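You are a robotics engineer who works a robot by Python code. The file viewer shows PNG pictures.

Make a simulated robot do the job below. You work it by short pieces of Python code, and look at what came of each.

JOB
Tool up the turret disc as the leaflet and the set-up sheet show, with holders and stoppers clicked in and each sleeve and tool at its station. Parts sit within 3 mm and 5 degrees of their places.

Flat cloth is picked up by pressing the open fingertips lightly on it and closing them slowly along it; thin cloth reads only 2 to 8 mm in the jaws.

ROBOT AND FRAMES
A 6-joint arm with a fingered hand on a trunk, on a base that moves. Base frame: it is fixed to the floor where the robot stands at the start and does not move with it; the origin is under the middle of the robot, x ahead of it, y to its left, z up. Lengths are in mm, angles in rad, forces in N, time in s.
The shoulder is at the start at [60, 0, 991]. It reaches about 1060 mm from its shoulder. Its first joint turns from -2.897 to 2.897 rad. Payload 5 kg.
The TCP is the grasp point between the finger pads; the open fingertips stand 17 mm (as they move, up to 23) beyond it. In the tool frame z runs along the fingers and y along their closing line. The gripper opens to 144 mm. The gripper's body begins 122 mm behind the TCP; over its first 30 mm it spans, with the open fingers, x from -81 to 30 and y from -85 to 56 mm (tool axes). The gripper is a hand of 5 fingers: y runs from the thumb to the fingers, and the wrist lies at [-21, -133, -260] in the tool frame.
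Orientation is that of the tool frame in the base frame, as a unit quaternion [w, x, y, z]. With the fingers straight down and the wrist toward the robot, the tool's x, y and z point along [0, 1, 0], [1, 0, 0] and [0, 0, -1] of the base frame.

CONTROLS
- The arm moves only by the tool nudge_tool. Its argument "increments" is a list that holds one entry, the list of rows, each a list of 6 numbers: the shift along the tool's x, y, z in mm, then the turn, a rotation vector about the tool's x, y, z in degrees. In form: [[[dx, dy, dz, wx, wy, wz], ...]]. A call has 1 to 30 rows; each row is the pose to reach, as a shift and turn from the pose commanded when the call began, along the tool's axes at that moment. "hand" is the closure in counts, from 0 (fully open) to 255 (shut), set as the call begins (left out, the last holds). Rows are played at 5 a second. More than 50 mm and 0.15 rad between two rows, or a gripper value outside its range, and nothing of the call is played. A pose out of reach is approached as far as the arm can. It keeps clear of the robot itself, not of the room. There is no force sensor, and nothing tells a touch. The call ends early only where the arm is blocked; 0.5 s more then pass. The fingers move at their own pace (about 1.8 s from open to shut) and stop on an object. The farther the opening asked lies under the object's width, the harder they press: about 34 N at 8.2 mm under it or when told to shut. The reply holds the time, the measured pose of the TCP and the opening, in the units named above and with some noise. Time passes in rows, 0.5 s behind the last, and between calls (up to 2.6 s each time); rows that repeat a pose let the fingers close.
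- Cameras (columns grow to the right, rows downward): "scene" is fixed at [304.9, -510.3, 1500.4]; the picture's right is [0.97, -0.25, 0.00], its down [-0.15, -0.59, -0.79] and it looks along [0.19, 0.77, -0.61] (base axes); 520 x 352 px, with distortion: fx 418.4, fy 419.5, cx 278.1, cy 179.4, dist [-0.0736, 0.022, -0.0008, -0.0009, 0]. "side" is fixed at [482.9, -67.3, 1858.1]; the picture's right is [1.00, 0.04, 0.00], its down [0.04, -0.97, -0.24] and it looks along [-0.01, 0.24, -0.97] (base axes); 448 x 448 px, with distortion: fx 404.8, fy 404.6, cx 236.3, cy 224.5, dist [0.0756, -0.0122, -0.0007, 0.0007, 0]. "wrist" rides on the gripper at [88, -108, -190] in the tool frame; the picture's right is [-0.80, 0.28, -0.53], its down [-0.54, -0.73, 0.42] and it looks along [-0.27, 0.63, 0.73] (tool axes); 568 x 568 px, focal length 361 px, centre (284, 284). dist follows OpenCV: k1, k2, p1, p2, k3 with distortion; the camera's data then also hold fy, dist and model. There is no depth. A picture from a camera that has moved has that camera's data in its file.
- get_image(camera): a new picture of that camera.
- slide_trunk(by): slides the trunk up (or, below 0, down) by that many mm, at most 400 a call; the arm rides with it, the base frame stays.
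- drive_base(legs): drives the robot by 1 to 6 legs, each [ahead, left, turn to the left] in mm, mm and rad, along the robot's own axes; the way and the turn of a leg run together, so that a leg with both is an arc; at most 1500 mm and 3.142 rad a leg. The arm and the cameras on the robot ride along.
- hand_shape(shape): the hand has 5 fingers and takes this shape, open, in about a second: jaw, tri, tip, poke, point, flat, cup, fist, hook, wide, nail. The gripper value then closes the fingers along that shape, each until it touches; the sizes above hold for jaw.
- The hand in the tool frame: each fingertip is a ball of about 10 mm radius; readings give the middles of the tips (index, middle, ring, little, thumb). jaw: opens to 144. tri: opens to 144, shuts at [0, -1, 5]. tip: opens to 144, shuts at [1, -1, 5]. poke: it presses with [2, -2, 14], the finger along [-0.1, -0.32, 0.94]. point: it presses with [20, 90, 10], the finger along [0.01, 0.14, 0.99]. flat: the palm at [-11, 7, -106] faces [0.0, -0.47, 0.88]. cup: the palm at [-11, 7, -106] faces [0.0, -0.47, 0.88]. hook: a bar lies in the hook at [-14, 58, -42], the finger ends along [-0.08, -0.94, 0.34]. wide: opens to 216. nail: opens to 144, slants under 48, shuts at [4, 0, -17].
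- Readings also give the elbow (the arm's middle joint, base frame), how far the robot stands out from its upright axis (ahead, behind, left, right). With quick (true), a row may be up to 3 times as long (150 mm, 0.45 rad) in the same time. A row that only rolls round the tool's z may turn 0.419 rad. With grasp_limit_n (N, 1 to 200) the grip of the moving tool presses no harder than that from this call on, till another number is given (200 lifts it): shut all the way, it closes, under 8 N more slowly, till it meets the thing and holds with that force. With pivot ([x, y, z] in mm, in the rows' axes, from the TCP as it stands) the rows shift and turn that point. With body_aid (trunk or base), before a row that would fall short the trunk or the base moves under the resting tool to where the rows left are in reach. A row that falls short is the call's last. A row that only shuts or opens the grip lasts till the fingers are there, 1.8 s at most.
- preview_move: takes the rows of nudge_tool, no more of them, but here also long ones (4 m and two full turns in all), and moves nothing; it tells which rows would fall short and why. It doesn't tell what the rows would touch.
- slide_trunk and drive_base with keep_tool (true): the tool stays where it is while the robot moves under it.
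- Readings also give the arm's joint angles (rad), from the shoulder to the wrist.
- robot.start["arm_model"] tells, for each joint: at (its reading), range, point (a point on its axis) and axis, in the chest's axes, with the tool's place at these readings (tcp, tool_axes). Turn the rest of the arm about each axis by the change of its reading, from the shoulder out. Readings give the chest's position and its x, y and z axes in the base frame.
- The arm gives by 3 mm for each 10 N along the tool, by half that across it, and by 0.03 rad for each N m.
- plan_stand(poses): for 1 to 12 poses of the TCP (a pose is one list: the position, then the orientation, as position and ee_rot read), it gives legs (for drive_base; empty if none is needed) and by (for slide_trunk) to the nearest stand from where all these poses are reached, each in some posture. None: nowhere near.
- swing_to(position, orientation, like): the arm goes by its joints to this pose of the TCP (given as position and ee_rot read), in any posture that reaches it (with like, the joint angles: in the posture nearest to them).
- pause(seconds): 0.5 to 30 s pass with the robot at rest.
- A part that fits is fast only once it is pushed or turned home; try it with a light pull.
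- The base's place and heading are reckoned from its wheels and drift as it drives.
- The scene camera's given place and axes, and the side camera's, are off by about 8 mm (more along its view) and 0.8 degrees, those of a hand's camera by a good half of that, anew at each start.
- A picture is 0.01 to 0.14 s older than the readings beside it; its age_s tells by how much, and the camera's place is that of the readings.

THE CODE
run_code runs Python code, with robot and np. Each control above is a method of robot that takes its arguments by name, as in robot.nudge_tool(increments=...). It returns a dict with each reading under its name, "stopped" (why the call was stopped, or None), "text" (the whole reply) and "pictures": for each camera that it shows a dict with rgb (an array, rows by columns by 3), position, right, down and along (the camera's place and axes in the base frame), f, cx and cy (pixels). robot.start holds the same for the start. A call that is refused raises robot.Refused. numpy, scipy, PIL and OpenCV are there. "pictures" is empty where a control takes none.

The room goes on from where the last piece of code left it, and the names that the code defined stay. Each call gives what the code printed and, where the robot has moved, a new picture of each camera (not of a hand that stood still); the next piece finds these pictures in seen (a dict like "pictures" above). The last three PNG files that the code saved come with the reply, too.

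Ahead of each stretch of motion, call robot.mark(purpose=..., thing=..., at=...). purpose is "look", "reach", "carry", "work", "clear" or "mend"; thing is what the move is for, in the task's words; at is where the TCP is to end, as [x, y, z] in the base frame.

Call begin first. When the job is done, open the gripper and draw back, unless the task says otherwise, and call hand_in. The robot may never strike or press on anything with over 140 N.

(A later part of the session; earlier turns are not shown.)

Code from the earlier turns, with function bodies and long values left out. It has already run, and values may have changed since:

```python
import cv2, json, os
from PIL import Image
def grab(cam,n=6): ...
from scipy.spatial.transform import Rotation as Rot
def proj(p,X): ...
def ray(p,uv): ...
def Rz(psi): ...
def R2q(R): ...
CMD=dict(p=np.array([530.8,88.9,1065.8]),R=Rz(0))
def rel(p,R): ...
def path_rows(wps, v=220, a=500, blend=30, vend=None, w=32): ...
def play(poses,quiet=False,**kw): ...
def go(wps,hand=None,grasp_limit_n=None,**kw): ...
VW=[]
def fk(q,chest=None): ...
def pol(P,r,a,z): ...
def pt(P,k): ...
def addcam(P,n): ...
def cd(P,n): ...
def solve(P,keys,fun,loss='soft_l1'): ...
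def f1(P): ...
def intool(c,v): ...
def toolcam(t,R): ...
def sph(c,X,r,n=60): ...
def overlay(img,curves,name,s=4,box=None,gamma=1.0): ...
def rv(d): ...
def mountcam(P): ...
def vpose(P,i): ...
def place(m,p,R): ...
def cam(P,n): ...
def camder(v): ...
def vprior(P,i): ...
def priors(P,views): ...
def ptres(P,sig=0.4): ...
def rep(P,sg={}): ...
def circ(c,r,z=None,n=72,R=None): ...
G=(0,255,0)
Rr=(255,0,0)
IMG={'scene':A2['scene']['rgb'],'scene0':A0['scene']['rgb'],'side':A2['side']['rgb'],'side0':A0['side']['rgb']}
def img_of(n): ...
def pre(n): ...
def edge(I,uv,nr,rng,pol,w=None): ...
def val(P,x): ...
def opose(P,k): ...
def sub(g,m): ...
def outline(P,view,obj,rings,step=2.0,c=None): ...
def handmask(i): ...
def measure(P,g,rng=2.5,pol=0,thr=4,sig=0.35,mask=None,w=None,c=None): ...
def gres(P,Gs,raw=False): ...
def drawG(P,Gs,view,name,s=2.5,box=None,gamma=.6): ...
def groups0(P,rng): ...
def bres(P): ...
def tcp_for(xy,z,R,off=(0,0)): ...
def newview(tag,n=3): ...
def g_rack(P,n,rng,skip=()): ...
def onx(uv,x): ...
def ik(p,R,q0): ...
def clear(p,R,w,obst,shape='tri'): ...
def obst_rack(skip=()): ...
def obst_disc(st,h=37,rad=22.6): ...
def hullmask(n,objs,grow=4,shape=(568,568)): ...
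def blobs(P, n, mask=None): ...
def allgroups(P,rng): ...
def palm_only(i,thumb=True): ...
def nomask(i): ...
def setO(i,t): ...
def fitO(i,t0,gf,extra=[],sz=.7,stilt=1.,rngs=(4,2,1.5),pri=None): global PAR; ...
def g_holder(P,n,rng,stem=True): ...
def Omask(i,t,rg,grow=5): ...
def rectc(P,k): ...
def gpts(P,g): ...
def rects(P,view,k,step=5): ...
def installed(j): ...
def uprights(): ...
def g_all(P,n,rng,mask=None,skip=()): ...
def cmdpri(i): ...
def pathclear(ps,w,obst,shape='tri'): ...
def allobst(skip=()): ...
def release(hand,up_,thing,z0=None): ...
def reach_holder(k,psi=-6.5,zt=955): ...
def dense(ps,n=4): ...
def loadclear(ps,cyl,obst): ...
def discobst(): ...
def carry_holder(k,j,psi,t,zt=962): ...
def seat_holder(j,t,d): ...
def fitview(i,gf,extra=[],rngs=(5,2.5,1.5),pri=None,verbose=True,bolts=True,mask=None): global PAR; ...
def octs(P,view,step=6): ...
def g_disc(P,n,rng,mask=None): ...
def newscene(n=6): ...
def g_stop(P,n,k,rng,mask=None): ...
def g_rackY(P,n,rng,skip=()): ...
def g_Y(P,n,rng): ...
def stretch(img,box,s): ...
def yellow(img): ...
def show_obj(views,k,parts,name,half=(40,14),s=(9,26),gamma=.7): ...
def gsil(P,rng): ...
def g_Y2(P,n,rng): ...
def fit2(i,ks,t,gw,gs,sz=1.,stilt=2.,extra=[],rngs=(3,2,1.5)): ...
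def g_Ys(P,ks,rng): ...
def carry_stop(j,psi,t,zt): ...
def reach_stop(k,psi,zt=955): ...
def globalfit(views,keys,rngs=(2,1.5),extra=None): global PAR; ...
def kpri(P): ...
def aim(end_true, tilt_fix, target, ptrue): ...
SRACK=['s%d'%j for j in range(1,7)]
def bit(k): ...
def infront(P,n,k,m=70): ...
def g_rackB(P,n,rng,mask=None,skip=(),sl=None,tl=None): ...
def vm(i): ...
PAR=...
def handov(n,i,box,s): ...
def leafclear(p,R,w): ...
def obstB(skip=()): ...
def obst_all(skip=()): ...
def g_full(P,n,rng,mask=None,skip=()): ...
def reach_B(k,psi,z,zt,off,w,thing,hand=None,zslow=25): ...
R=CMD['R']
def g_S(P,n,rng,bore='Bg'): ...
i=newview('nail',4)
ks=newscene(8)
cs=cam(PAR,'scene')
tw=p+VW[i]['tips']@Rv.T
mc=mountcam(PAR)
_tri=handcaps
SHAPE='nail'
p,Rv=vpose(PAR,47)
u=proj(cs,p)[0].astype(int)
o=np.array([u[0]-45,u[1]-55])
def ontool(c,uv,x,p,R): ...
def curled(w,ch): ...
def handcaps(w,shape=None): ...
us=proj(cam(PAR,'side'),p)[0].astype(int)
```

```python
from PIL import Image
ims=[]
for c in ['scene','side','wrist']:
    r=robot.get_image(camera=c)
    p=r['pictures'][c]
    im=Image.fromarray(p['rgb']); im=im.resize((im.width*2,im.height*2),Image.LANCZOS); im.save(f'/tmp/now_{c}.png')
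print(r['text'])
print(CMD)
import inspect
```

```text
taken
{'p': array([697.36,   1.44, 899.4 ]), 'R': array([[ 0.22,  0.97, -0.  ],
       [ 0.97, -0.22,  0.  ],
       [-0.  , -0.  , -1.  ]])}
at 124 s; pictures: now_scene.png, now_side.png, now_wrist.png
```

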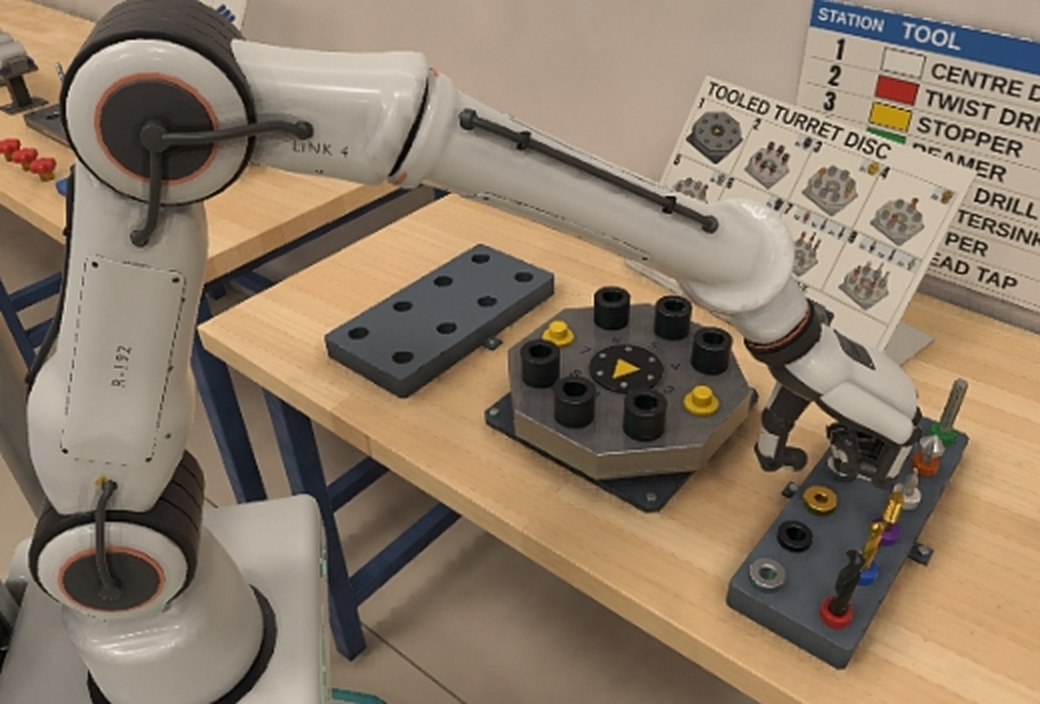

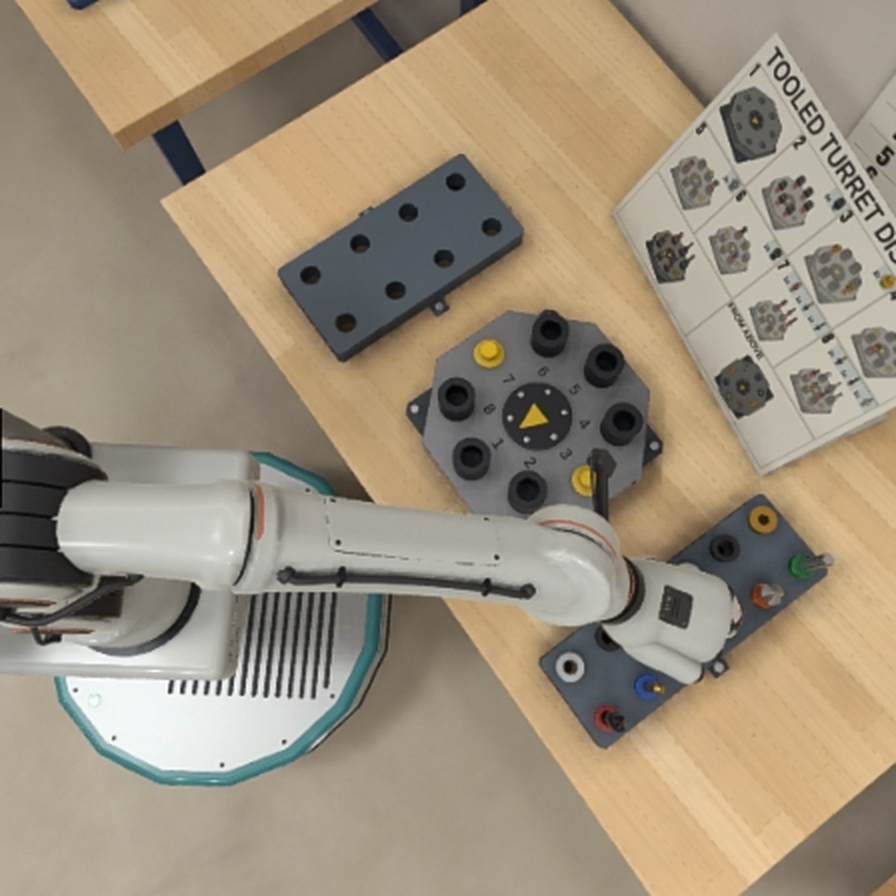

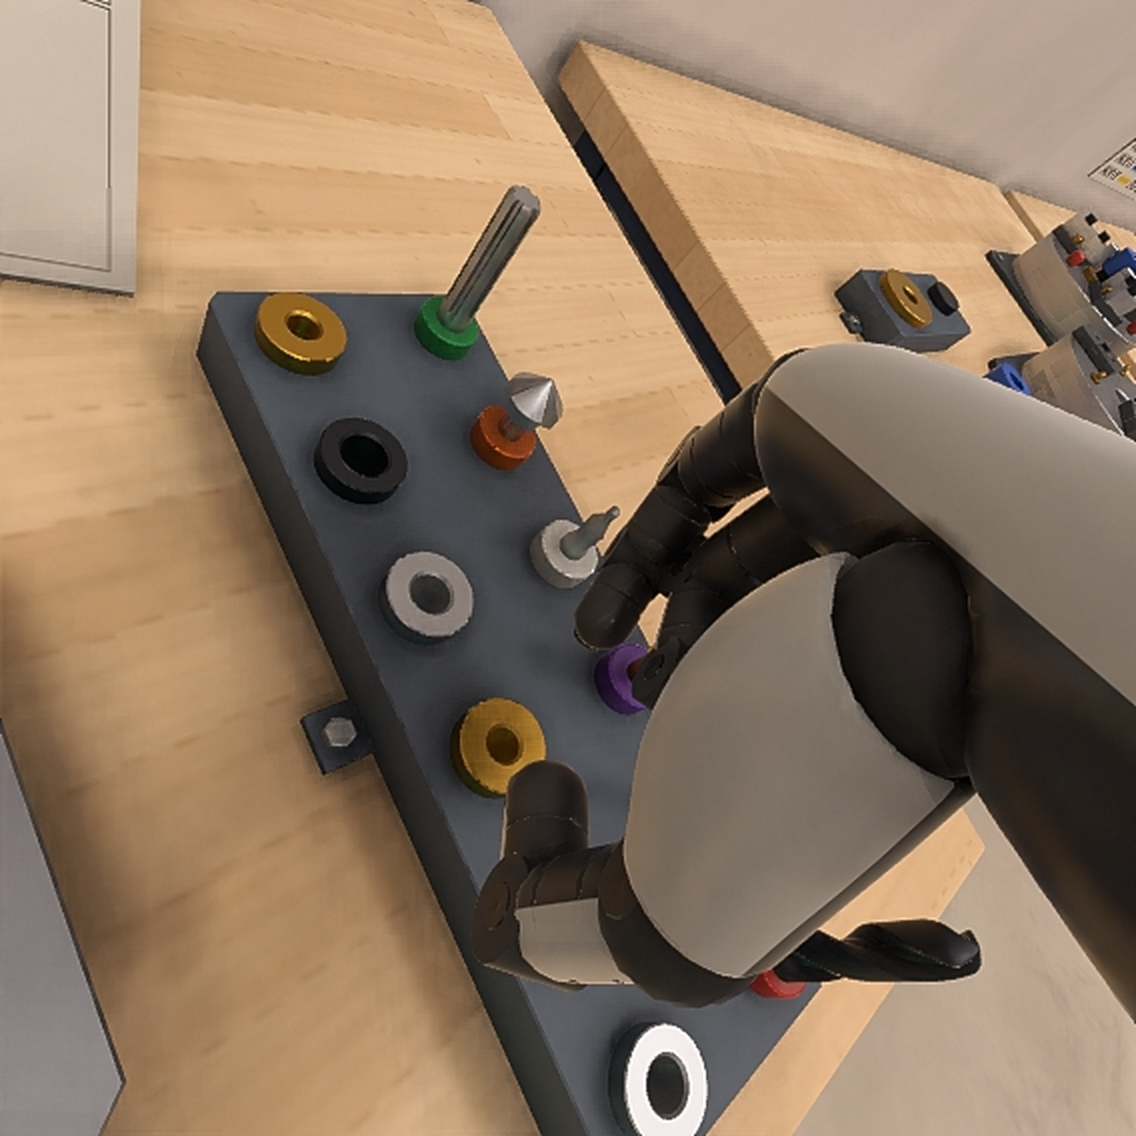

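```python
print(robot.start['arm_model'])
r=robot.preview_move(increments=[[rel(CMD['p']+[0,0,60],Rz(30)),rel(CMD['p']+[0,0,30],Rz(76)),rel(np.array([700,0,846.]),Rz(76))]])
print(r['text'])
print([k for k in VW[-1].keys()])
```

```text
{'at': [-0.19705, -0.30159, 0.0, 2.00416, -0.41347, 0.94387, 0.02147], 'range': [[-2.86234, 2.86234], [-1.46608, 2.05949], [0.0, 0.0], [0.03491, 2.56563], [-2.86234, 2.86234], [-2.86234, 2.86234], [-3.00197, 3.00197]], 'point': [[59.7, -0.5, -171.4], [59.6, -0.5, 0.3], [28.7, -6.8, 101.6], [-6.9, -14.0, 349.6], [125.8, 12.5, 371.2], [397.0, 66.6, 334.7], [439.2, 66.7, 278.8]], 'axis': [[0.0004, 0.0006, -1.0], [-0.1958, 0.9806, 0.0005], [0.0, 0.0, 0.0], [-0.1958, 0.9806, 0.0005], [0.9722, 0.1941, -0.131], [0.2863, 0.866, -0.41], [0.6022, 0.0005, -0.7984]], 'slides': [False, False, False, False, False, False, False], 'tcp': [530.4, 88.1, 74.6], 'tool_axes': [[-0.0001, 1.0, 0.0005], [1.0, 0.0001, 0.0005], [0.0005, 0.0005, -1.0]]}
every row is in reach
fingertips at the last pose, as now bent (base frame): [[706.0, 31.0, 861.0], [712.0, -8.0, 912.0], [732.0, -19.0, 924.0], [747.0, -23.0, 933.0], [689.0, -32.0, 863.0]]
['position', 'right', 'down', 'along', 'f', 'cx', 'cy', 'age_s', 'rgb', 'read', 'tcp', 'R', 'cmd', 'tips', 'q', 'tag', 'w', 'mask', 'G', 'bl']
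at 124 s; pictures: scene, wrist, side
```

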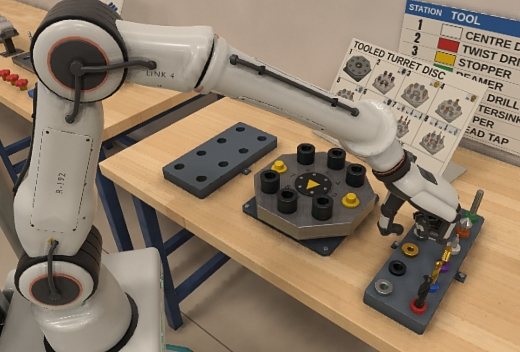

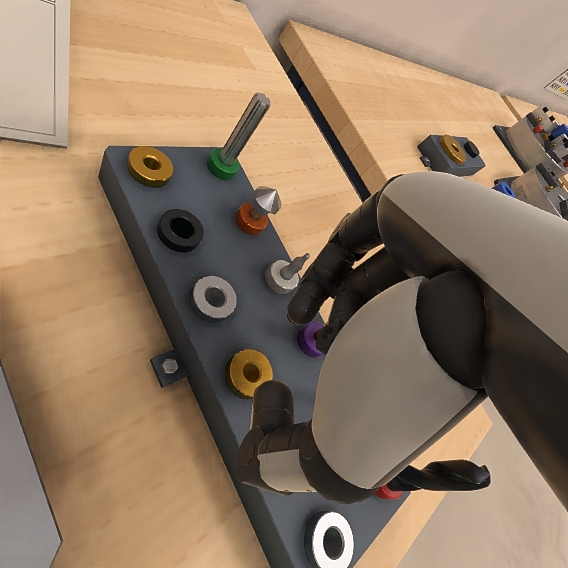

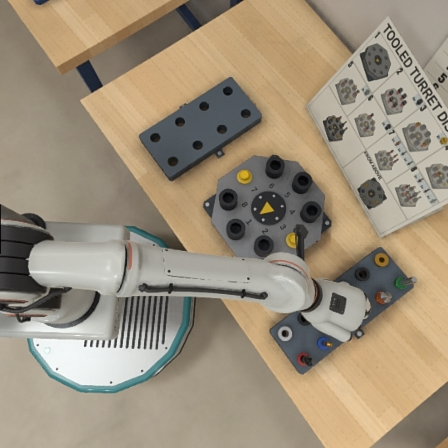

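```python
q0=np.array(VW[-1]['q']); print(q0, fk(q0))
def track(poses,q):
    out=[]
    for p,R in poses:
        q,c,s=ik(p,R,q); out.append((q,c,s))
    return out
OFFN=(2.5,0)
T=track([(np.array([698,0,930.]),Rz(a)) for a in range(-13,78,10)],q0)
for q,c,s in T: print(q,c,round(s,1))
q76=T[-1][0]
for k in SRACK:
    for psi in (68,72,76,80,84,96,100):
        R=Rz(psi); tg=tcp_for(pt(PAR,k),846,R,OFFN)
        q,c,s=ik(tg,R,q76)
        print(k,psi,clear(tg,R,42,obst_all((k,))),clear(tg,R,32,obst_all((k,))),leafclear(tg,R,42),q,c,round(s,1))
```

```text
[-0.02  0.25  0.    1.83 -0.48  0.53  0.38] (array([697.  ,   0.83, 900.68]), array([[ 0.23,  0.97,  0.  ],
       [ 0.97, -0.23, -0.  ],
       [-0.  ,  0.  , -1.  ]]))
[-0.02  0.22  0.    1.79 -0.45  0.6   0.3 ] 0.0 48.9
[ 0.03  0.22  0.    1.79 -0.18  0.57 -0.1 ] 0.0 46.4
[ 0.07  0.24  0.    1.77  0.09  0.6  -0.52] 0.0 48.7
[ 0.11  0.27  0.    1.73  0.27  0.68 -0.89] 0.0 54.8
[ 0.15  0.3   0.    1.68  0.36  0.81 -1.19] 0.0 63.1
[ 0.18  0.35  0.    1.61  0.39  0.96 -1.44] 0.0 70.7
[ 0.2   0.41  0.    1.53  0.38  1.11 -1.65] 0.0 74.3
[ 0.21  0.47  0.    1.43  0.33  1.28 -1.84] 0.0 73.8
[ 0.21  0.54  0.    1.33  0.27  1.45 -2.02] 0.0 70.9
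[ 0.21  0.62  0.    1.21  0.18  1.62 -2.2 ] 0.0 66.2
s1 68 (2.8, 's2') (2.7, 's2') 291.1 [ 0.38  0.46  0.    1.68  0.36  1.33 -2.3 ] 0.0 83.3
s1 72 (6.5, 's2') (6.1, 's2') 293.6 [ 0.38  0.48  0.    1.64  0.31  1.39 -2.36] 0.0 82.6
s1 76 (10.0, 's2') (9.5, 's2') 291.9 [ 0.37  0.5   0.    1.61  0.27  1.44 -2.42] 0.0 81.7
s1 80 (12.9, 's2') (12.9, 's2') 289.0 [ 0.37  0.53  0.    1.57  0.23  1.5  -2.48] 0.0 80.6
s1 84 (15.6, 's2') (15.7, 's2') 286.5 [ 0.36  0.55  0.    1.54  0.19  1.56 -2.54] 0.0 79.3
s1 96 (10.4, 't1b') (10.3, 't1b') 281.2 [ 0.34  0.61  0.    1.43  0.05  1.72 -2.72] 0.0 74.6
s1 100 (6.2, 't1b') (6.3, 't1b') 280.2 [ 0.33  0.64  0.    1.4   0.01  1.78 -2.78] 0.0 72.7
s2 68 (1.6, 's1') (0.5, 's1') 233.6 [ 0.29  0.54  0.    1.55  0.37  1.31 -2.2 ] 0.0 78.3
s2 72 (4.9, 's1') (4.1, 's1') 236.0 [ 0.29  0.56  0.    1.51  0.33  1.37 -2.26] 0.0 77.5
s2 76 (5.6, 't1b') (7.6, 't1b') 236.9 [ 0.29  0.59  0.    1.47  0.29  1.43 -2.32] 0.0 76.4
s2 80 (3.3, 't1b') (5.6, 't1b') 233.9 [ 0.28  0.61  0.    1.43  0.24  1.5  -2.38] 0.0 75.0
s2 84 (2.0, 't1b') (4.4, 't1b') 231.2 [ 0.28  0.64  0.    1.39  0.2   1.56 -2.44] 0.0 73.4
s2 96 (3.9, 't1b') (6.1, 't1b') 225.3 [ 0.26  0.71  0.    1.27  0.07  1.74 -2.64] 0.0 67.6
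s2 100 (6.3, 't1b') (7.1, 't2') 224.1 [ 0.25  0.74  0.    1.23  0.02  1.8  -2.7 ] 0.0 65.4
s3 68 (1.2, 's2') (0.3, 's2') 175.9 [ 0.21  0.64  0.    1.39  0.36  1.31 -2.1 ] 0.0 72.2
s3 72 (4.7, 's2') (3.8, 's2') 177.7 [ 0.21  0.66  0.    1.35  0.32  1.37 -2.16] 0.0 70.9
s3 76 (7.4, 't2') (7.4, 's2') 179.8 [ 0.21  0.69  0.    1.3   0.28  1.44 -2.22] 0.0 69.4
s3 80 (5.4, 't2') (8.7, 't2b') 180.9 [ 0.21  0.72  0.    1.26  0.24  1.51 -2.29] 0.0 67.5
s3 84 (4.1, 't2') (7.5, 't2b') 177.9 [ 0.2   0.75  0.    1.21  0.2   1.58 -2.35] 0.0 65.4
s3 96 (5.2, 't2') (9.3, 't2b') 171.2 [ 0.19  0.84  0.    1.06  0.06  1.79 -2.55] 0.0 57.5
s3 100 (6.5, 't3') (7.0, 't3') 169.8 [ 0.18  0.87  0.    1.    0.01  1.86 -2.62] 0.0 54.4
s4 68 (1.0, 's3') (0.1, 's3') 118.2 [ 0.14  0.76  0.    1.2   0.33  1.33 -2.  ] 0.0 63.9
s4 72 (4.6, 's3') (3.6, 's3') 119.8 [ 0.14  0.79  0.    1.14  0.29  1.4  -2.06] 0.0 61.8
s4 76 (7.8, 's3') (7.2, 's3') 121.7 [ 0.14  0.82  0.    1.09  0.26  1.48 -2.13] 0.0 59.4
s4 80 (6.3, 't3') (8.6, 't3b') 123.9 [ 0.14  0.85  0.    1.03  0.22  1.55 -2.19] 0.0 56.5
s4 84 (5.0, 't3') (7.5, 't3b') 126.4 [ 0.14  0.89  0.    0.97  0.17  1.63 -2.26] 0.0 53.2
s4 96 (6.1, 't3') (9.2, 't3b') 120.6 [ 0.13  1.01  0.    0.75  0.02  1.89 -2.47] 0.0 40.1
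s4 100 (6.9, 't4') (7.4, 't4') 118.7 [ 0.12  1.06  0.    0.66 -0.04  1.99 -2.55] 0.0 34.0
s5 68 (1.2, 's4') (0.2, 's4') 64.1 [ 0.08  0.91  0.    0.93  0.28  1.39 -1.89] 0.0 50.8
s5 72 (4.7, 's4') (3.8, 's4') 65.4 [ 0.08  0.95  0.    0.86  0.24  1.47 -1.96] 0.0 46.9
s5 76 (7.9, 's4') (7.4, 's4') 66.9 [ 0.08  1.    0.    0.78  0.2   1.56 -2.03] 0.0 42.2
s5 80 (6.6, 't4') (11.0, 's4') 68.7 [ 0.08  1.05  0.    0.68  0.15  1.66 -2.1 ] 0.0 36.2
s5 84 (5.3, 't4') (10.1, 't4') 70.9 [ 0.08  1.11  0.    0.57  0.1   1.77 -2.17] 0.0 28.2
s5 96 (6.3, 't4') (10.3, 't5b') 72.5 [ 0.07  1.31  0.    0.21 -0.06  2.08 -2.39] 35.82 0.0
s5 100 (6.1, 't5b') (6.2, 't5b') 69.8 [ 0.07  1.31  0.    0.21 -0.09  2.11 -2.47] 91.33 0.0
s6 68 (1.6, 's5') (0.7, 's5') 13.8 [ 0.03  1.19  0.    0.43  0.16  1.57 -1.77] 0.0 17.9
s6 72 (5.2, 's5') (4.2, 's5') 13.9 [ 0.03  1.31  0.    0.21  0.09  1.72 -1.84] 3.27 0.0
s6 76 (5.9, 't5b') (7.8, 's5') 14.9 [ 0.03  1.31  0.    0.21  0.09  1.75 -1.91] 30.62 0.0
s6 80 (3.9, 't5b') (7.2, 't5b') 16.5 [ 0.03  1.31  0.    0.21  0.09  1.78 -1.98] 86.15 0.0
s6 84 (2.6, 't5b') (6.2, 't5b') 18.6 [ 0.03  1.31  0.    0.21  0.08  1.8  -2.06] 169.97 0.0
s6 96 (4.5, 't5b') (7.8, 't5b') 26.9 [ 0.03  1.31  0.    0.21  0.05  1.88 -2.27] 585.79 0.0
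s6 100 (6.5, 't6') (6.9, 't6') 28.0 [ 0.02  1.31  0.    0.21  0.03  1.91 -2.34] 775.32 0.0
at 124 s; pictures: none, as the robot has not moved
```

```python
def Rn(psi,roll=-8,pitch=0): return Rz(psi)@Rot.from_euler('yx',[roll,pitch],degrees=True).as_matrix()
PIN=np.array([2.3,0,-13.])   # pinch point in the tool frame
def tcp_pin(xy,zball,R):
    # pinch point over xy; middle of the two tip balls at height zball
    o=R@PIN; b=R@np.array([2.3,0,-17.2]); return np.array([xy[0]-o[0],xy[1]-o[1],zball-b[2]])
for k in SRACK:
    for psi in (74,76,78,80,82):
        R=Rn(psi); tg=tcp_pin(pt(PAR,k),863,R)
        q,c,s=ik(tg,R,q76)
        print(k,psi,clear(tg,R,43,obst_all((k,))),clear(tg,R,32,obst_all((k,))),leafclear(tg,R,42),q,c,round(s,1))
R=Rn(77); tg=tcp_pin(pt(PAR,'s3'),863,R); print(tg)
for zt in (899,905,915,925,935):
  for dxy in ([0,0],[-12,15],[-20,25]):
    a=CMD['p']; m=np.r_[tg[:2]+dxy,zt]
    ps=path_rows([(m,Rn(20,-3)),(np.r_[tg[:2],zt-5],Rn(70)),(tg+[0,0,16],R,120)],blend=25)
    print(zt,dxy,pathclear(dense(ps),42,obst_all(())),pathclear(dense(ps),42,obst_all(('s3',))),len(ps))
```

```text
s1 74 (9.4, 's2') (9.0, 's2') 297.1 [ 0.38  0.4   0.    1.76  0.42  1.26 -2.48] 0.0 84.0
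s1 76 (10.9, 's2') (10.7, 's2') 296.6 [ 0.38  0.41  0.    1.74  0.4   1.29 -2.51] 0.0 83.9
s1 78 (12.4, 's2') (12.4, 's2') 295.4 [ 0.38  0.43  0.    1.72  0.38  1.32 -2.54] 0.0 83.8
s1 80 (13.7, 's2') (14.2, 's2') 294.3 [ 0.38  0.44  0.    1.71  0.36  1.35 -2.57] 0.0 83.5
s1 82 (15.1, 's2') (15.7, 's2') 293.3 [ 0.38  0.45  0.    1.69  0.34  1.38 -2.6 ] 0.0 83.2
s2 74 (5.2, 's1') (4.2, 's1') 238.2 [ 0.29  0.48  0.    1.63  0.43  1.23 -2.37] 0.0 79.4
s2 76 (6.8, 's1') (6.0, 's1') 239.3 [ 0.29  0.5   0.    1.62  0.41  1.26 -2.4 ] 0.0 79.3
s2 78 (6.6, 't1') (7.8, 's1') 240.4 [ 0.29  0.51  0.    1.6   0.39  1.29 -2.44] 0.0 79.1
s2 80 (5.6, 't1') (9.6, 't1b') 239.2 [ 0.29  0.52  0.    1.58  0.37  1.32 -2.47] 0.0 78.9
s2 82 (4.6, 't1') (8.2, 't1b') 238.1 [ 0.29  0.53  0.    1.56  0.35  1.35 -2.5 ] 0.0 78.5
s3 74 (5.0, 's2') (3.9, 's2') 179.4 [ 0.21  0.58  0.    1.48  0.42  1.22 -2.27] 0.0 74.0
s3 76 (6.6, 's2') (5.7, 's2') 180.4 [ 0.21  0.59  0.    1.46  0.41  1.25 -2.3 ] 0.0 73.8
s3 78 (6.7, 't2') (7.5, 's2') 181.6 [ 0.21  0.6   0.    1.44  0.39  1.28 -2.33] 0.0 73.5
s3 80 (5.6, 't2') (9.4, 's2') 182.8 [ 0.21  0.62  0.    1.42  0.37  1.32 -2.36] 0.0 73.0
s3 82 (4.7, 't2') (9.8, 't2') 184.1 [ 0.21  0.63  0.    1.4   0.35  1.35 -2.39] 0.0 72.5
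s4 74 (4.8, 's3') (3.7, 's3') 121.3 [ 0.14  0.69  0.    1.3   0.4   1.23 -2.16] 0.0 67.2
s4 76 (6.5, 's3') (5.5, 's3') 122.3 [ 0.14  0.71  0.    1.28  0.38  1.26 -2.19] 0.0 66.7
s4 78 (7.6, 't3') (7.3, 's3') 123.4 [ 0.14  0.72  0.    1.25  0.36  1.3  -2.23] 0.0 66.0
s4 80 (6.5, 't3') (9.2, 's3') 124.6 [ 0.14  0.73  0.    1.23  0.35  1.33 -2.26] 0.0 65.2
s4 82 (5.6, 't3') (10.7, 't3') 125.8 [ 0.14  0.75  0.    1.21  0.33  1.37 -2.29] 0.0 64.3
s5 74 (5.0, 's4') (3.9, 's4') 66.5 [ 0.07  0.83  0.    1.06  0.34  1.27 -2.05] 0.0 57.1
s5 76 (6.6, 's4') (5.7, 's4') 67.3 [ 0.07  0.85  0.    1.04  0.33  1.31 -2.09] 0.0 55.9
s5 78 (7.9, 't4') (7.5, 's4') 68.2 [ 0.08  0.87  0.    1.01  0.31  1.35 -2.12] 0.0 54.6
s5 80 (6.8, 't4') (9.3, 's4') 69.2 [ 0.08  0.88  0.    0.97  0.3   1.39 -2.16] 0.0 53.1
s5 82 (5.9, 't4') (11.0, 't4') 70.3 [ 0.08  0.9   0.    0.94  0.28  1.43 -2.19] 0.0 51.5
s6 74 (5.4, 's5') (4.3, 's5') 14.5 [ 0.02  1.04  0.    0.71  0.25  1.38 -1.94] 0.0 37.6
s6 76 (7.1, 's5') (6.1, 's5') 15.2 [ 0.02  1.06  0.    0.66  0.24  1.43 -1.97] 0.0 34.5
s6 78 (6.7, 't5') (8.0, 's5') 16.1 [ 0.02  1.09  0.    0.61  0.22  1.48 -2.01] 0.0 30.8
s6 80 (5.7, 't5') (9.4, 't5b') 17.1 [ 0.02  1.13  0.    0.54  0.2   1.53 -2.04] 0.0 26.4
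s6 82 (4.7, 't5b') (8.3, 't5b') 18.1 [ 0.02  1.17  0.    0.46  0.17  1.6  -2.08] 0.0 20.5
[704.31  -0.75 846.29]
899 [0, 0] (11.6, 's3') (13.4, 't2b') 17
899 [-12, 15] (11.6, 's3') (13.4, 't2b') 17
899 [-20, 25] (11.6, 's3') (13.4, 't2b') 17
905 [0, 0] (11.6, 's3') (13.4, 't2b') 17
905 [-12, 15] (11.6, 's3') (13.4, 't2b') 17
905 [-20, 25] (11.6, 's3') (13.4, 't2b') 17
915 [0, 0] (11.6, 's3') (13.4, 't2b') 18
915 [-12, 15] (11.6, 's3') (13.4, 't2b') 18
915 [-20, 25] (11.6, 's3') (13.4, 't2b') 18
925 [0, 0] (11.6, 's3') (13.4, 't2b') 18
925 [-12, 15] (11.6, 's3') (13.4, 't2b') 18
925 [-20, 25] (11.6, 's3') (13.4, 't2b') 18
935 [0, 0] (11.6, 's3') (13.4, 't2b') 18
935 [-12, 15] (11.6, 's3') (13.4, 't2b') 18
935 [-20, 25] (11.6, 's3') (13.4, 't2b') 18
at 124 s; pictures: none, as the robot has not moved
```

```python
R=Rn(77); tg=tcp_pin(pt(PAR,'s3'),863,R)-[.3,0,0]
ps=path_rows([(np.r_[tg[:2],906],Rn(25,-4)),(np.r_[tg[:2],900],Rn(70)),(tg+[0,0,16],R,120)],blend=25,w=38)
print(len(ps),pathclear(dense(ps),42,obst_all(())))
robot.mark(purpose='mend',thing='gold sleeve',at=[float(x) for x in tg])
r=play(ps)
i=newview('over s3 nail',3); Gs=fitview(i,g_full,pri=cmdpri(i)); p,Rv=vpose(PAR,i); print('s3 in tool',Rv.T@(pt(PAR,'s3')-p))
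drawG(PAR,Gs,'v%d'%i,'a.png',2)
ks=newscene(4); print(ks)
c=cam(PAR,ks); u=proj(c,pt(PAR,'s3')+[0,0,20])[0].astype(int)
Image.fromarray(overlay(img_of(ks),[],None,10,(u[0]-50,u[1]-45,u[0]+50,u[1]+35),.7)).save('b.png')
```

```text
15 (11.6, 's3')
t 127.2 pos [705.1, -1.6, 861.0] err [ 1.09 -0.85 -1.29] rot err [-0.11  0.28  0.22] w 42.0 stopped None chest [1.6, 0.2, 991.0]
  tips [[0.9, 31.8, -16.5], [-13.1, -5.3, -67.6], [-35.0, -9.4, -78.8], [-50.6, -11.4, -88.1], [3.2, -33.5, -18.1]] q [0.209, 0.578, 0.0, 1.442, 0.37, 1.302, -2.304]
view 48 cam in tool [  88.47 -108.06 -190.34] [-0.795, 0.2838, -0.5361, -0.5436, -0.7254, 0.4222, -0.2691, 0.6271, 0.731]
Traceback (most recent call last):
  File "code10", line 28, in f
    Q=dict(P); Q.update(zip(keys,x)); return fun(Q)
                                             ~~~^^^
  File "code38", line 11, in <lambda>
    PAR,s,sg=solve(PAR,keys,lambda P:np.r_[gres(P,Gs),bf(P),vprior(P,i),pri(P) if pri else []])
                                                            ~~~~~~^^^^^
  File "code12", line 17, in vprior
    v=VW[i]; p,R=vpose(P,i); pc,Rc=camder(v)
                                   ~~~~~~^^^
  File "code12", line 15, in camder
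    R=camR(v)@Rn.T; return v['position']-R@np.array([88,-108,-190.]),R
              ^^^^
AttributeError: 'function' object has no attribute 'T'
at 127 s; pictures: scene, wrist, side
```

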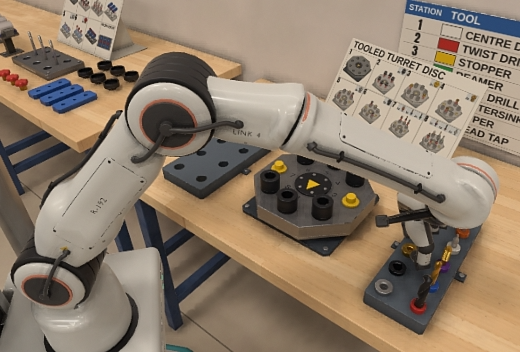

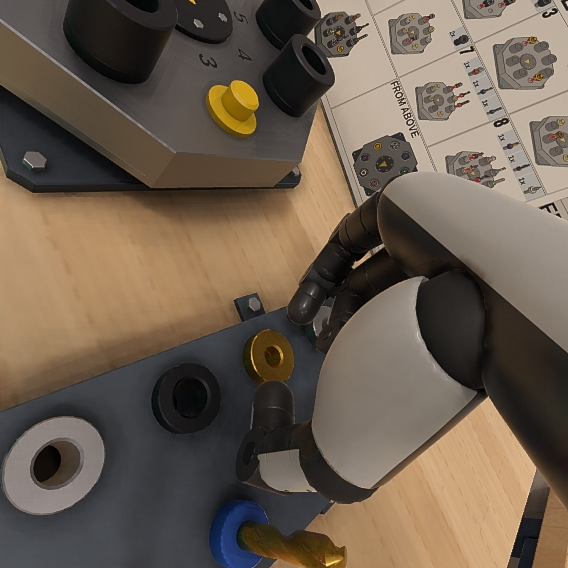

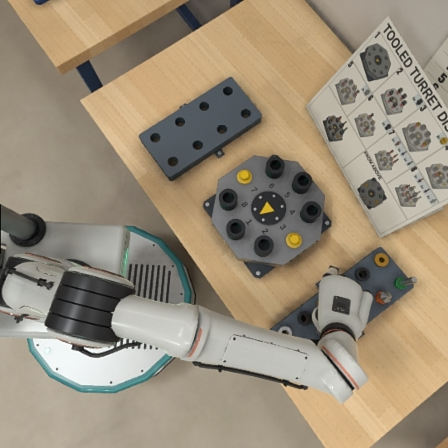

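```python
import linecache
Rlean=Rn
exec(linecache.getlines('code11')[2]); print(Rn)
i=len(VW)-1; print(i)
Gs=fitview(i,g_full,pri=cmdpri(i)); p,Rv=vpose(PAR,i); print('s3 in tool',Rv.T@(pt(PAR,'s3')-p),'pinch',p+Rv@PIN,'s3',pt(PAR,'s3'))
drawG(PAR,Gs,'v%d'%i,'a.png',2)
ks=newscene(4); print(ks)
c=cam(PAR,ks); u=proj(c,pt(PAR,'s3')+[0,0,20])[0].astype(int)
Image.fromarray(overlay(img_of(ks),[],None,10,(u[0]-50,u[1]-45,u[0]+50,u[1]+35),.7)).save('b.png')
Image.fromarray(handov('v%d'%i,i,(200,270,370,500),5)).save('c.png')
```

```text
[[-0.8  -0.54 -0.27]
 [ 0.28 -0.73  0.63]
 [-0.53  0.42  0.73]]
48
v48 pts 707 bolts 2 0.32 rms 0.53 true [704.32  -1.19 861.96] -cmd [ 0.31 -0.43 -0.32] [-0.29 -0.04  0.09] -read [-0.78  0.41  0.96] -camder [-0.75  0.54  0.41] sig [0.03 0.03 0.07 0.02 0.03 0.01]
s3 in tool [ 3.94  0.42 -2.09] pinch [700.32  -0.21 874.51] s3 [700.32   0.16 863.48]
scene36
at 127 s; pictures: a.png, b.png, c.png
```

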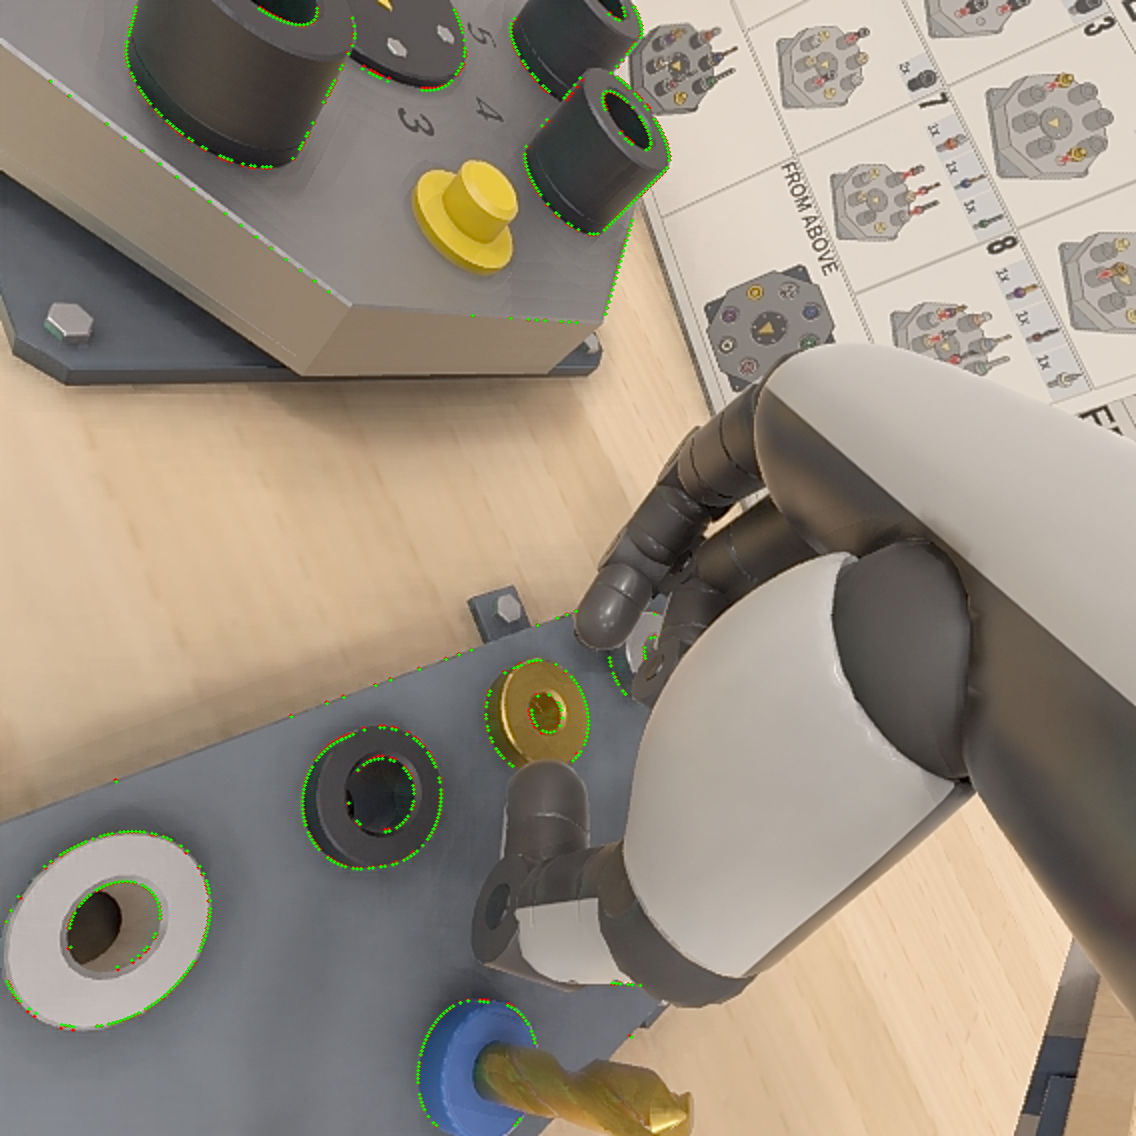

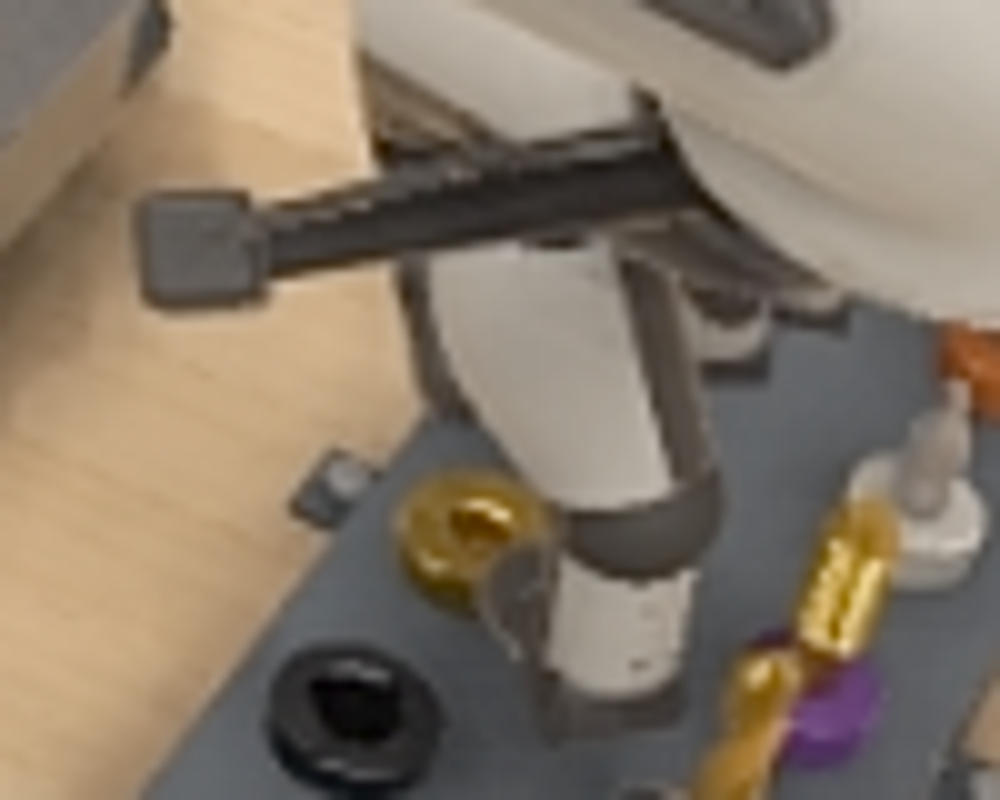

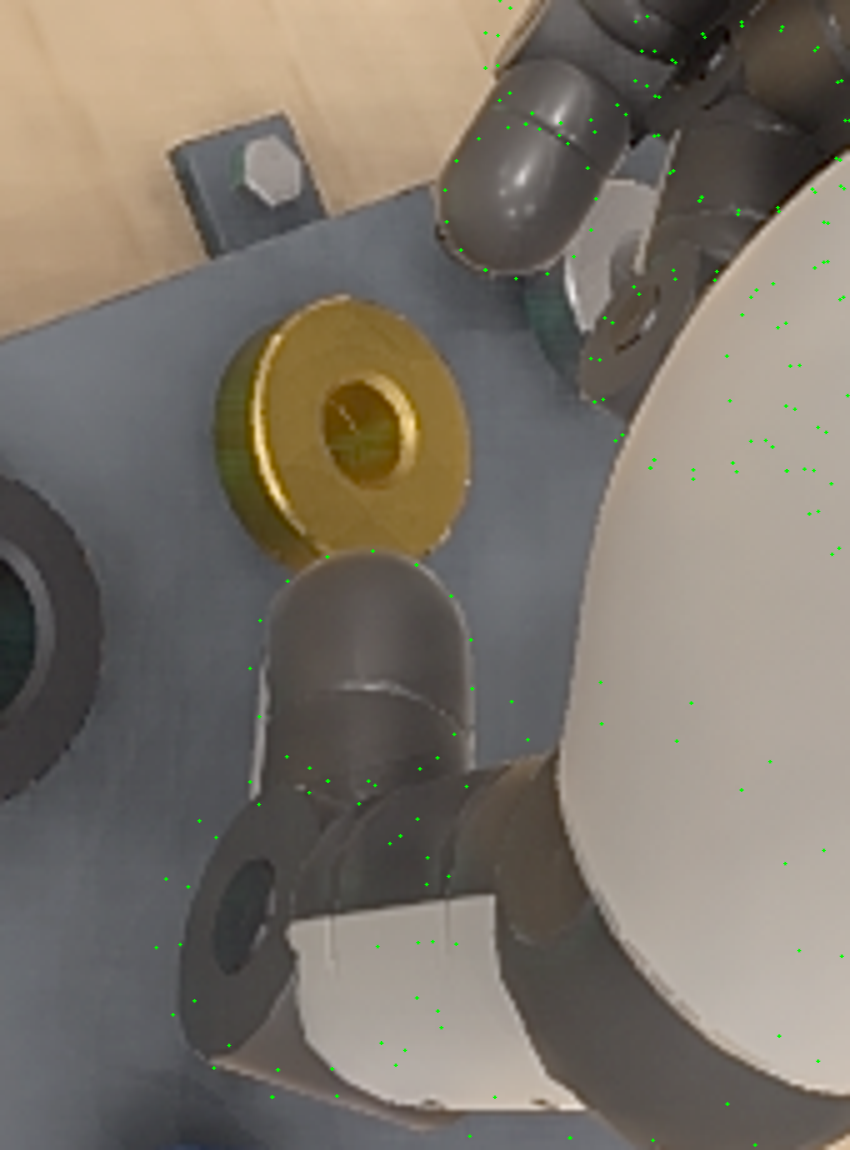

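```python
R=CMD['R']; tg=CMD['p']+[0,.35,0]; tg[2]=846.4
r=go([(tg,R)],v=50)
i=newview('at s3 nail',3); Gs=fitview(i,g_full,pri=cmdpri(i)); p,Rv=vpose(PAR,i); print('s3 in tool',Rv.T@(pt(PAR,'s3')-p),'pinch',p+Rv@PIN)
print(VW[i]['tcp']-CMD['p'],VW[i-1]['tcp']-VW[i-1]['cmd']['p'],VW[i]['tips'])
Image.fromarray(overlay(img_of('v%d'%i),[],None,7,(215,270,360,430),.6)).save('c.png')
```

```text
t 128.1 pos [705.8, -0.6, 849.6] err [ 1.79 -0.2   3.2 ] rot err [ 0.02  0.26 -0.01] w 42.7 stopped None chest [1.5, 0.3, 991.1]
  tips [[0.9, 31.8, -16.5], [-13.1, -5.3, -67.6], [-35.0, -9.4, -78.8], [-50.6, -11.4, -88.1], [3.2, -33.5, -18.1]] q [0.209, 0.593, 0.0, 1.452, 0.391, 1.278, -2.313]
view 49 cam in tool [  88.2  -107.82 -189.73] [-0.7953, 0.2844, -0.5353, -0.5434, -0.7258, 0.4217, -0.2686, 0.6263, 0.7318]
v49 pts 641 bolts 0 0.00 rms 0.56 true [705.06  -0.55 848.87] -cmd [ 1.06 -0.15  2.47] [-0.12 -0.01 -0.11] -read [-0.74  0.05 -0.73] -camder [-0.97  0.2  -0.54] sig [0.03 0.03 0.07 0.02 0.03 0.01]
s3 in tool [  2.69  -0.41 -15.13] pinch [701.08   0.4  861.42]
[ 1.79 -0.2   3.2 ] [ 1.09 -0.85 -1.29] [[  0.9  31.8 -16.5]
 [-13.1  -5.3 -67.6]
 [-35.   -9.4 -78.8]
 [-50.6 -11.4 -88.1]
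 [  3.2 -33.5 -18.1]]
at 128 s; pictures: scene, wrist, side, c.png
```

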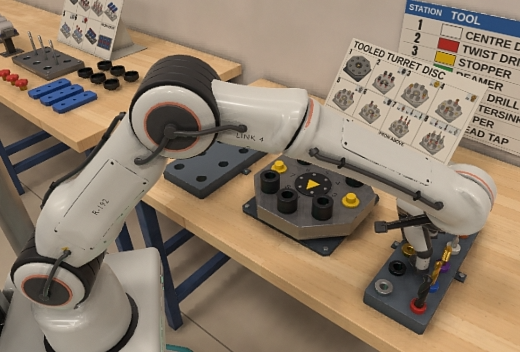

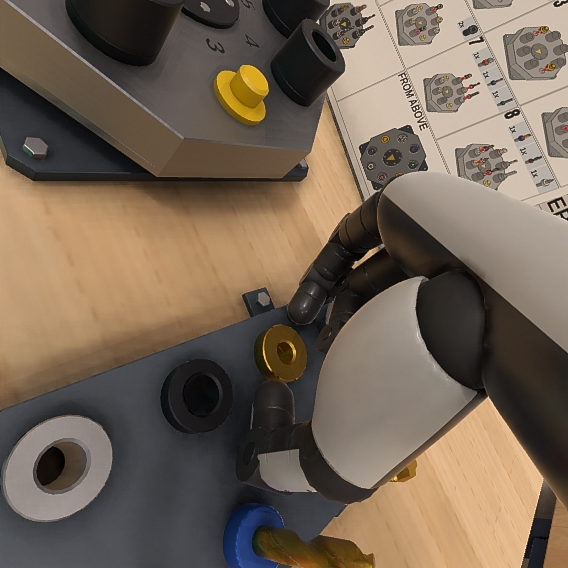

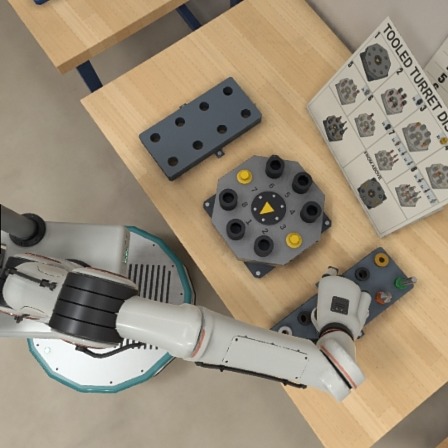

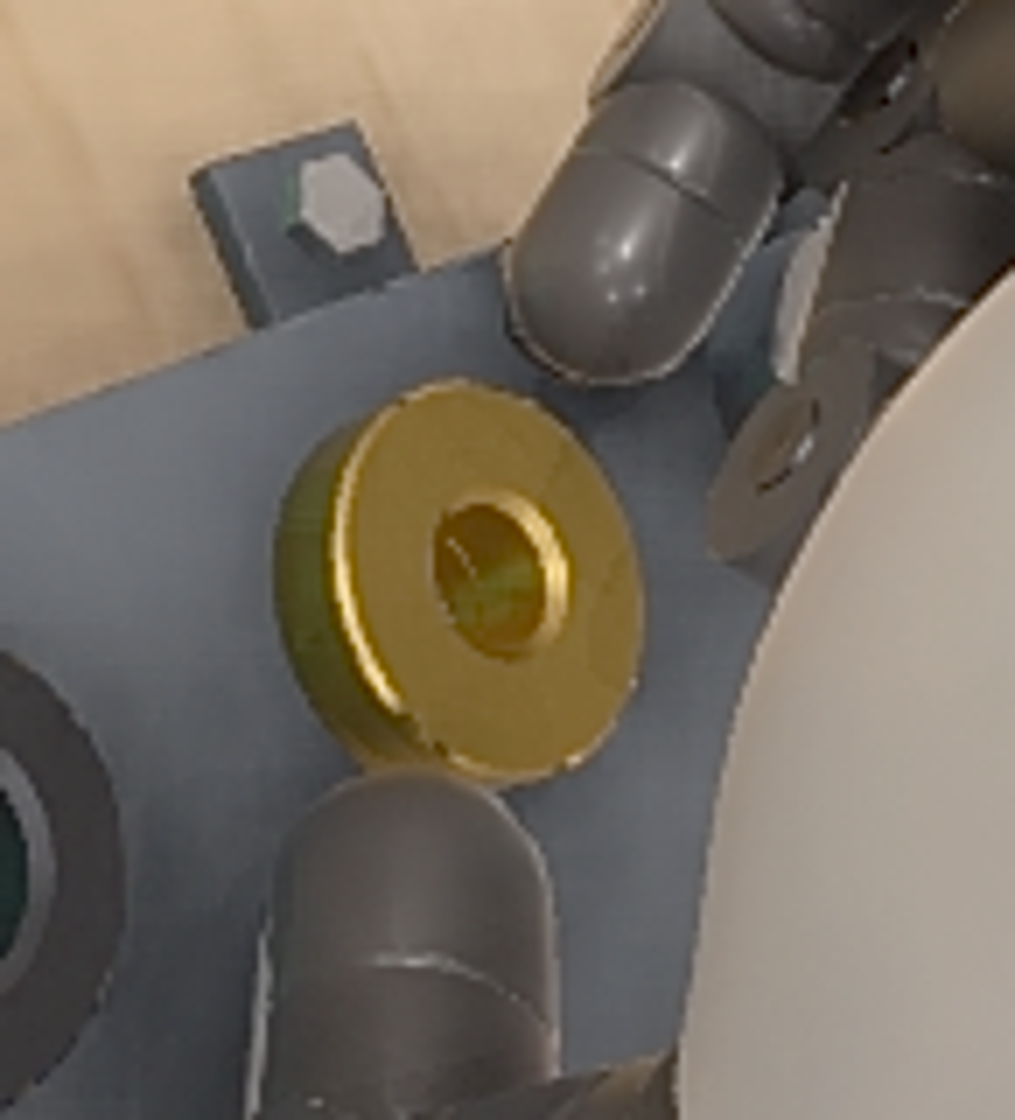

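```python
R=CMD['R']; tg=CMD['p'].copy(); tg[2]=848.9
r=play([(tg,R)]*3,hand=255,grasp_limit_n=10)
i=newview('s3 pinched',3); Gs=fitview(i,g_full,pri=cmdpri(i)); p,Rv=vpose(PAR,i); print('s3 in tool',Rv.T@(pt(PAR,'s3')-p),'pinch',p+Rv@PIN)
print(VW[i]['tcp']-CMD['p'],VW[i]['tips'],VW[i]['w'])
Image.fromarray(overlay(img_of('v%d'%i),[],None,7,(215,270,360,430),.6)).save('c.png')
```

```text
t 129.2 pos [705.5, -0.9, 849.4] err [ 1.49 -0.5   0.5 ] rot err [-0.1   0.28  0.09] w 31.2 stopped None chest [1.7, 0.4, 990.9]
  tips [[2.6, 23.9, -16.4], [-12.6, -5.6, -69.2], [-35.9, -10.2, -81.0], [-51.9, -10.9, -90.4], [3.1, -26.9, -18.4]] q [0.209, 0.592, 0.0, 1.452, 0.387, 1.278, -2.311]
view 50 cam in tool [  87.25 -107.79 -188.29] [-0.7966, 0.2844, -0.5335, -0.5422, -0.7264, 0.4223, -0.2674, 0.6257, 0.7328]
v50 pts 613 bolts 0 0.00 rms 0.60 true [704.73  -0.91 848.98] -cmd [ 0.73 -0.5   0.08] [-0.29  0.02 -0.11] -read [-0.77 -0.01 -0.42] -camder [-1.77  0.48  1.37] sig [0.03 0.03 0.07 0.02 0.03 0.01]
s3 in tool [  2.46  -0.03 -14.99] pinch [700.76   0.08 861.53]
[ 1.49 -0.5   0.5 ] [[  2.6  23.9 -16.4]
 [-12.6  -5.6 -69.2]
 [-35.9 -10.2 -81. ]
 [-51.9 -10.9 -90.4]
 [  3.1 -26.9 -18.4]] 31.2
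at 129 s; pictures: scene, wrist, side, c.png
```

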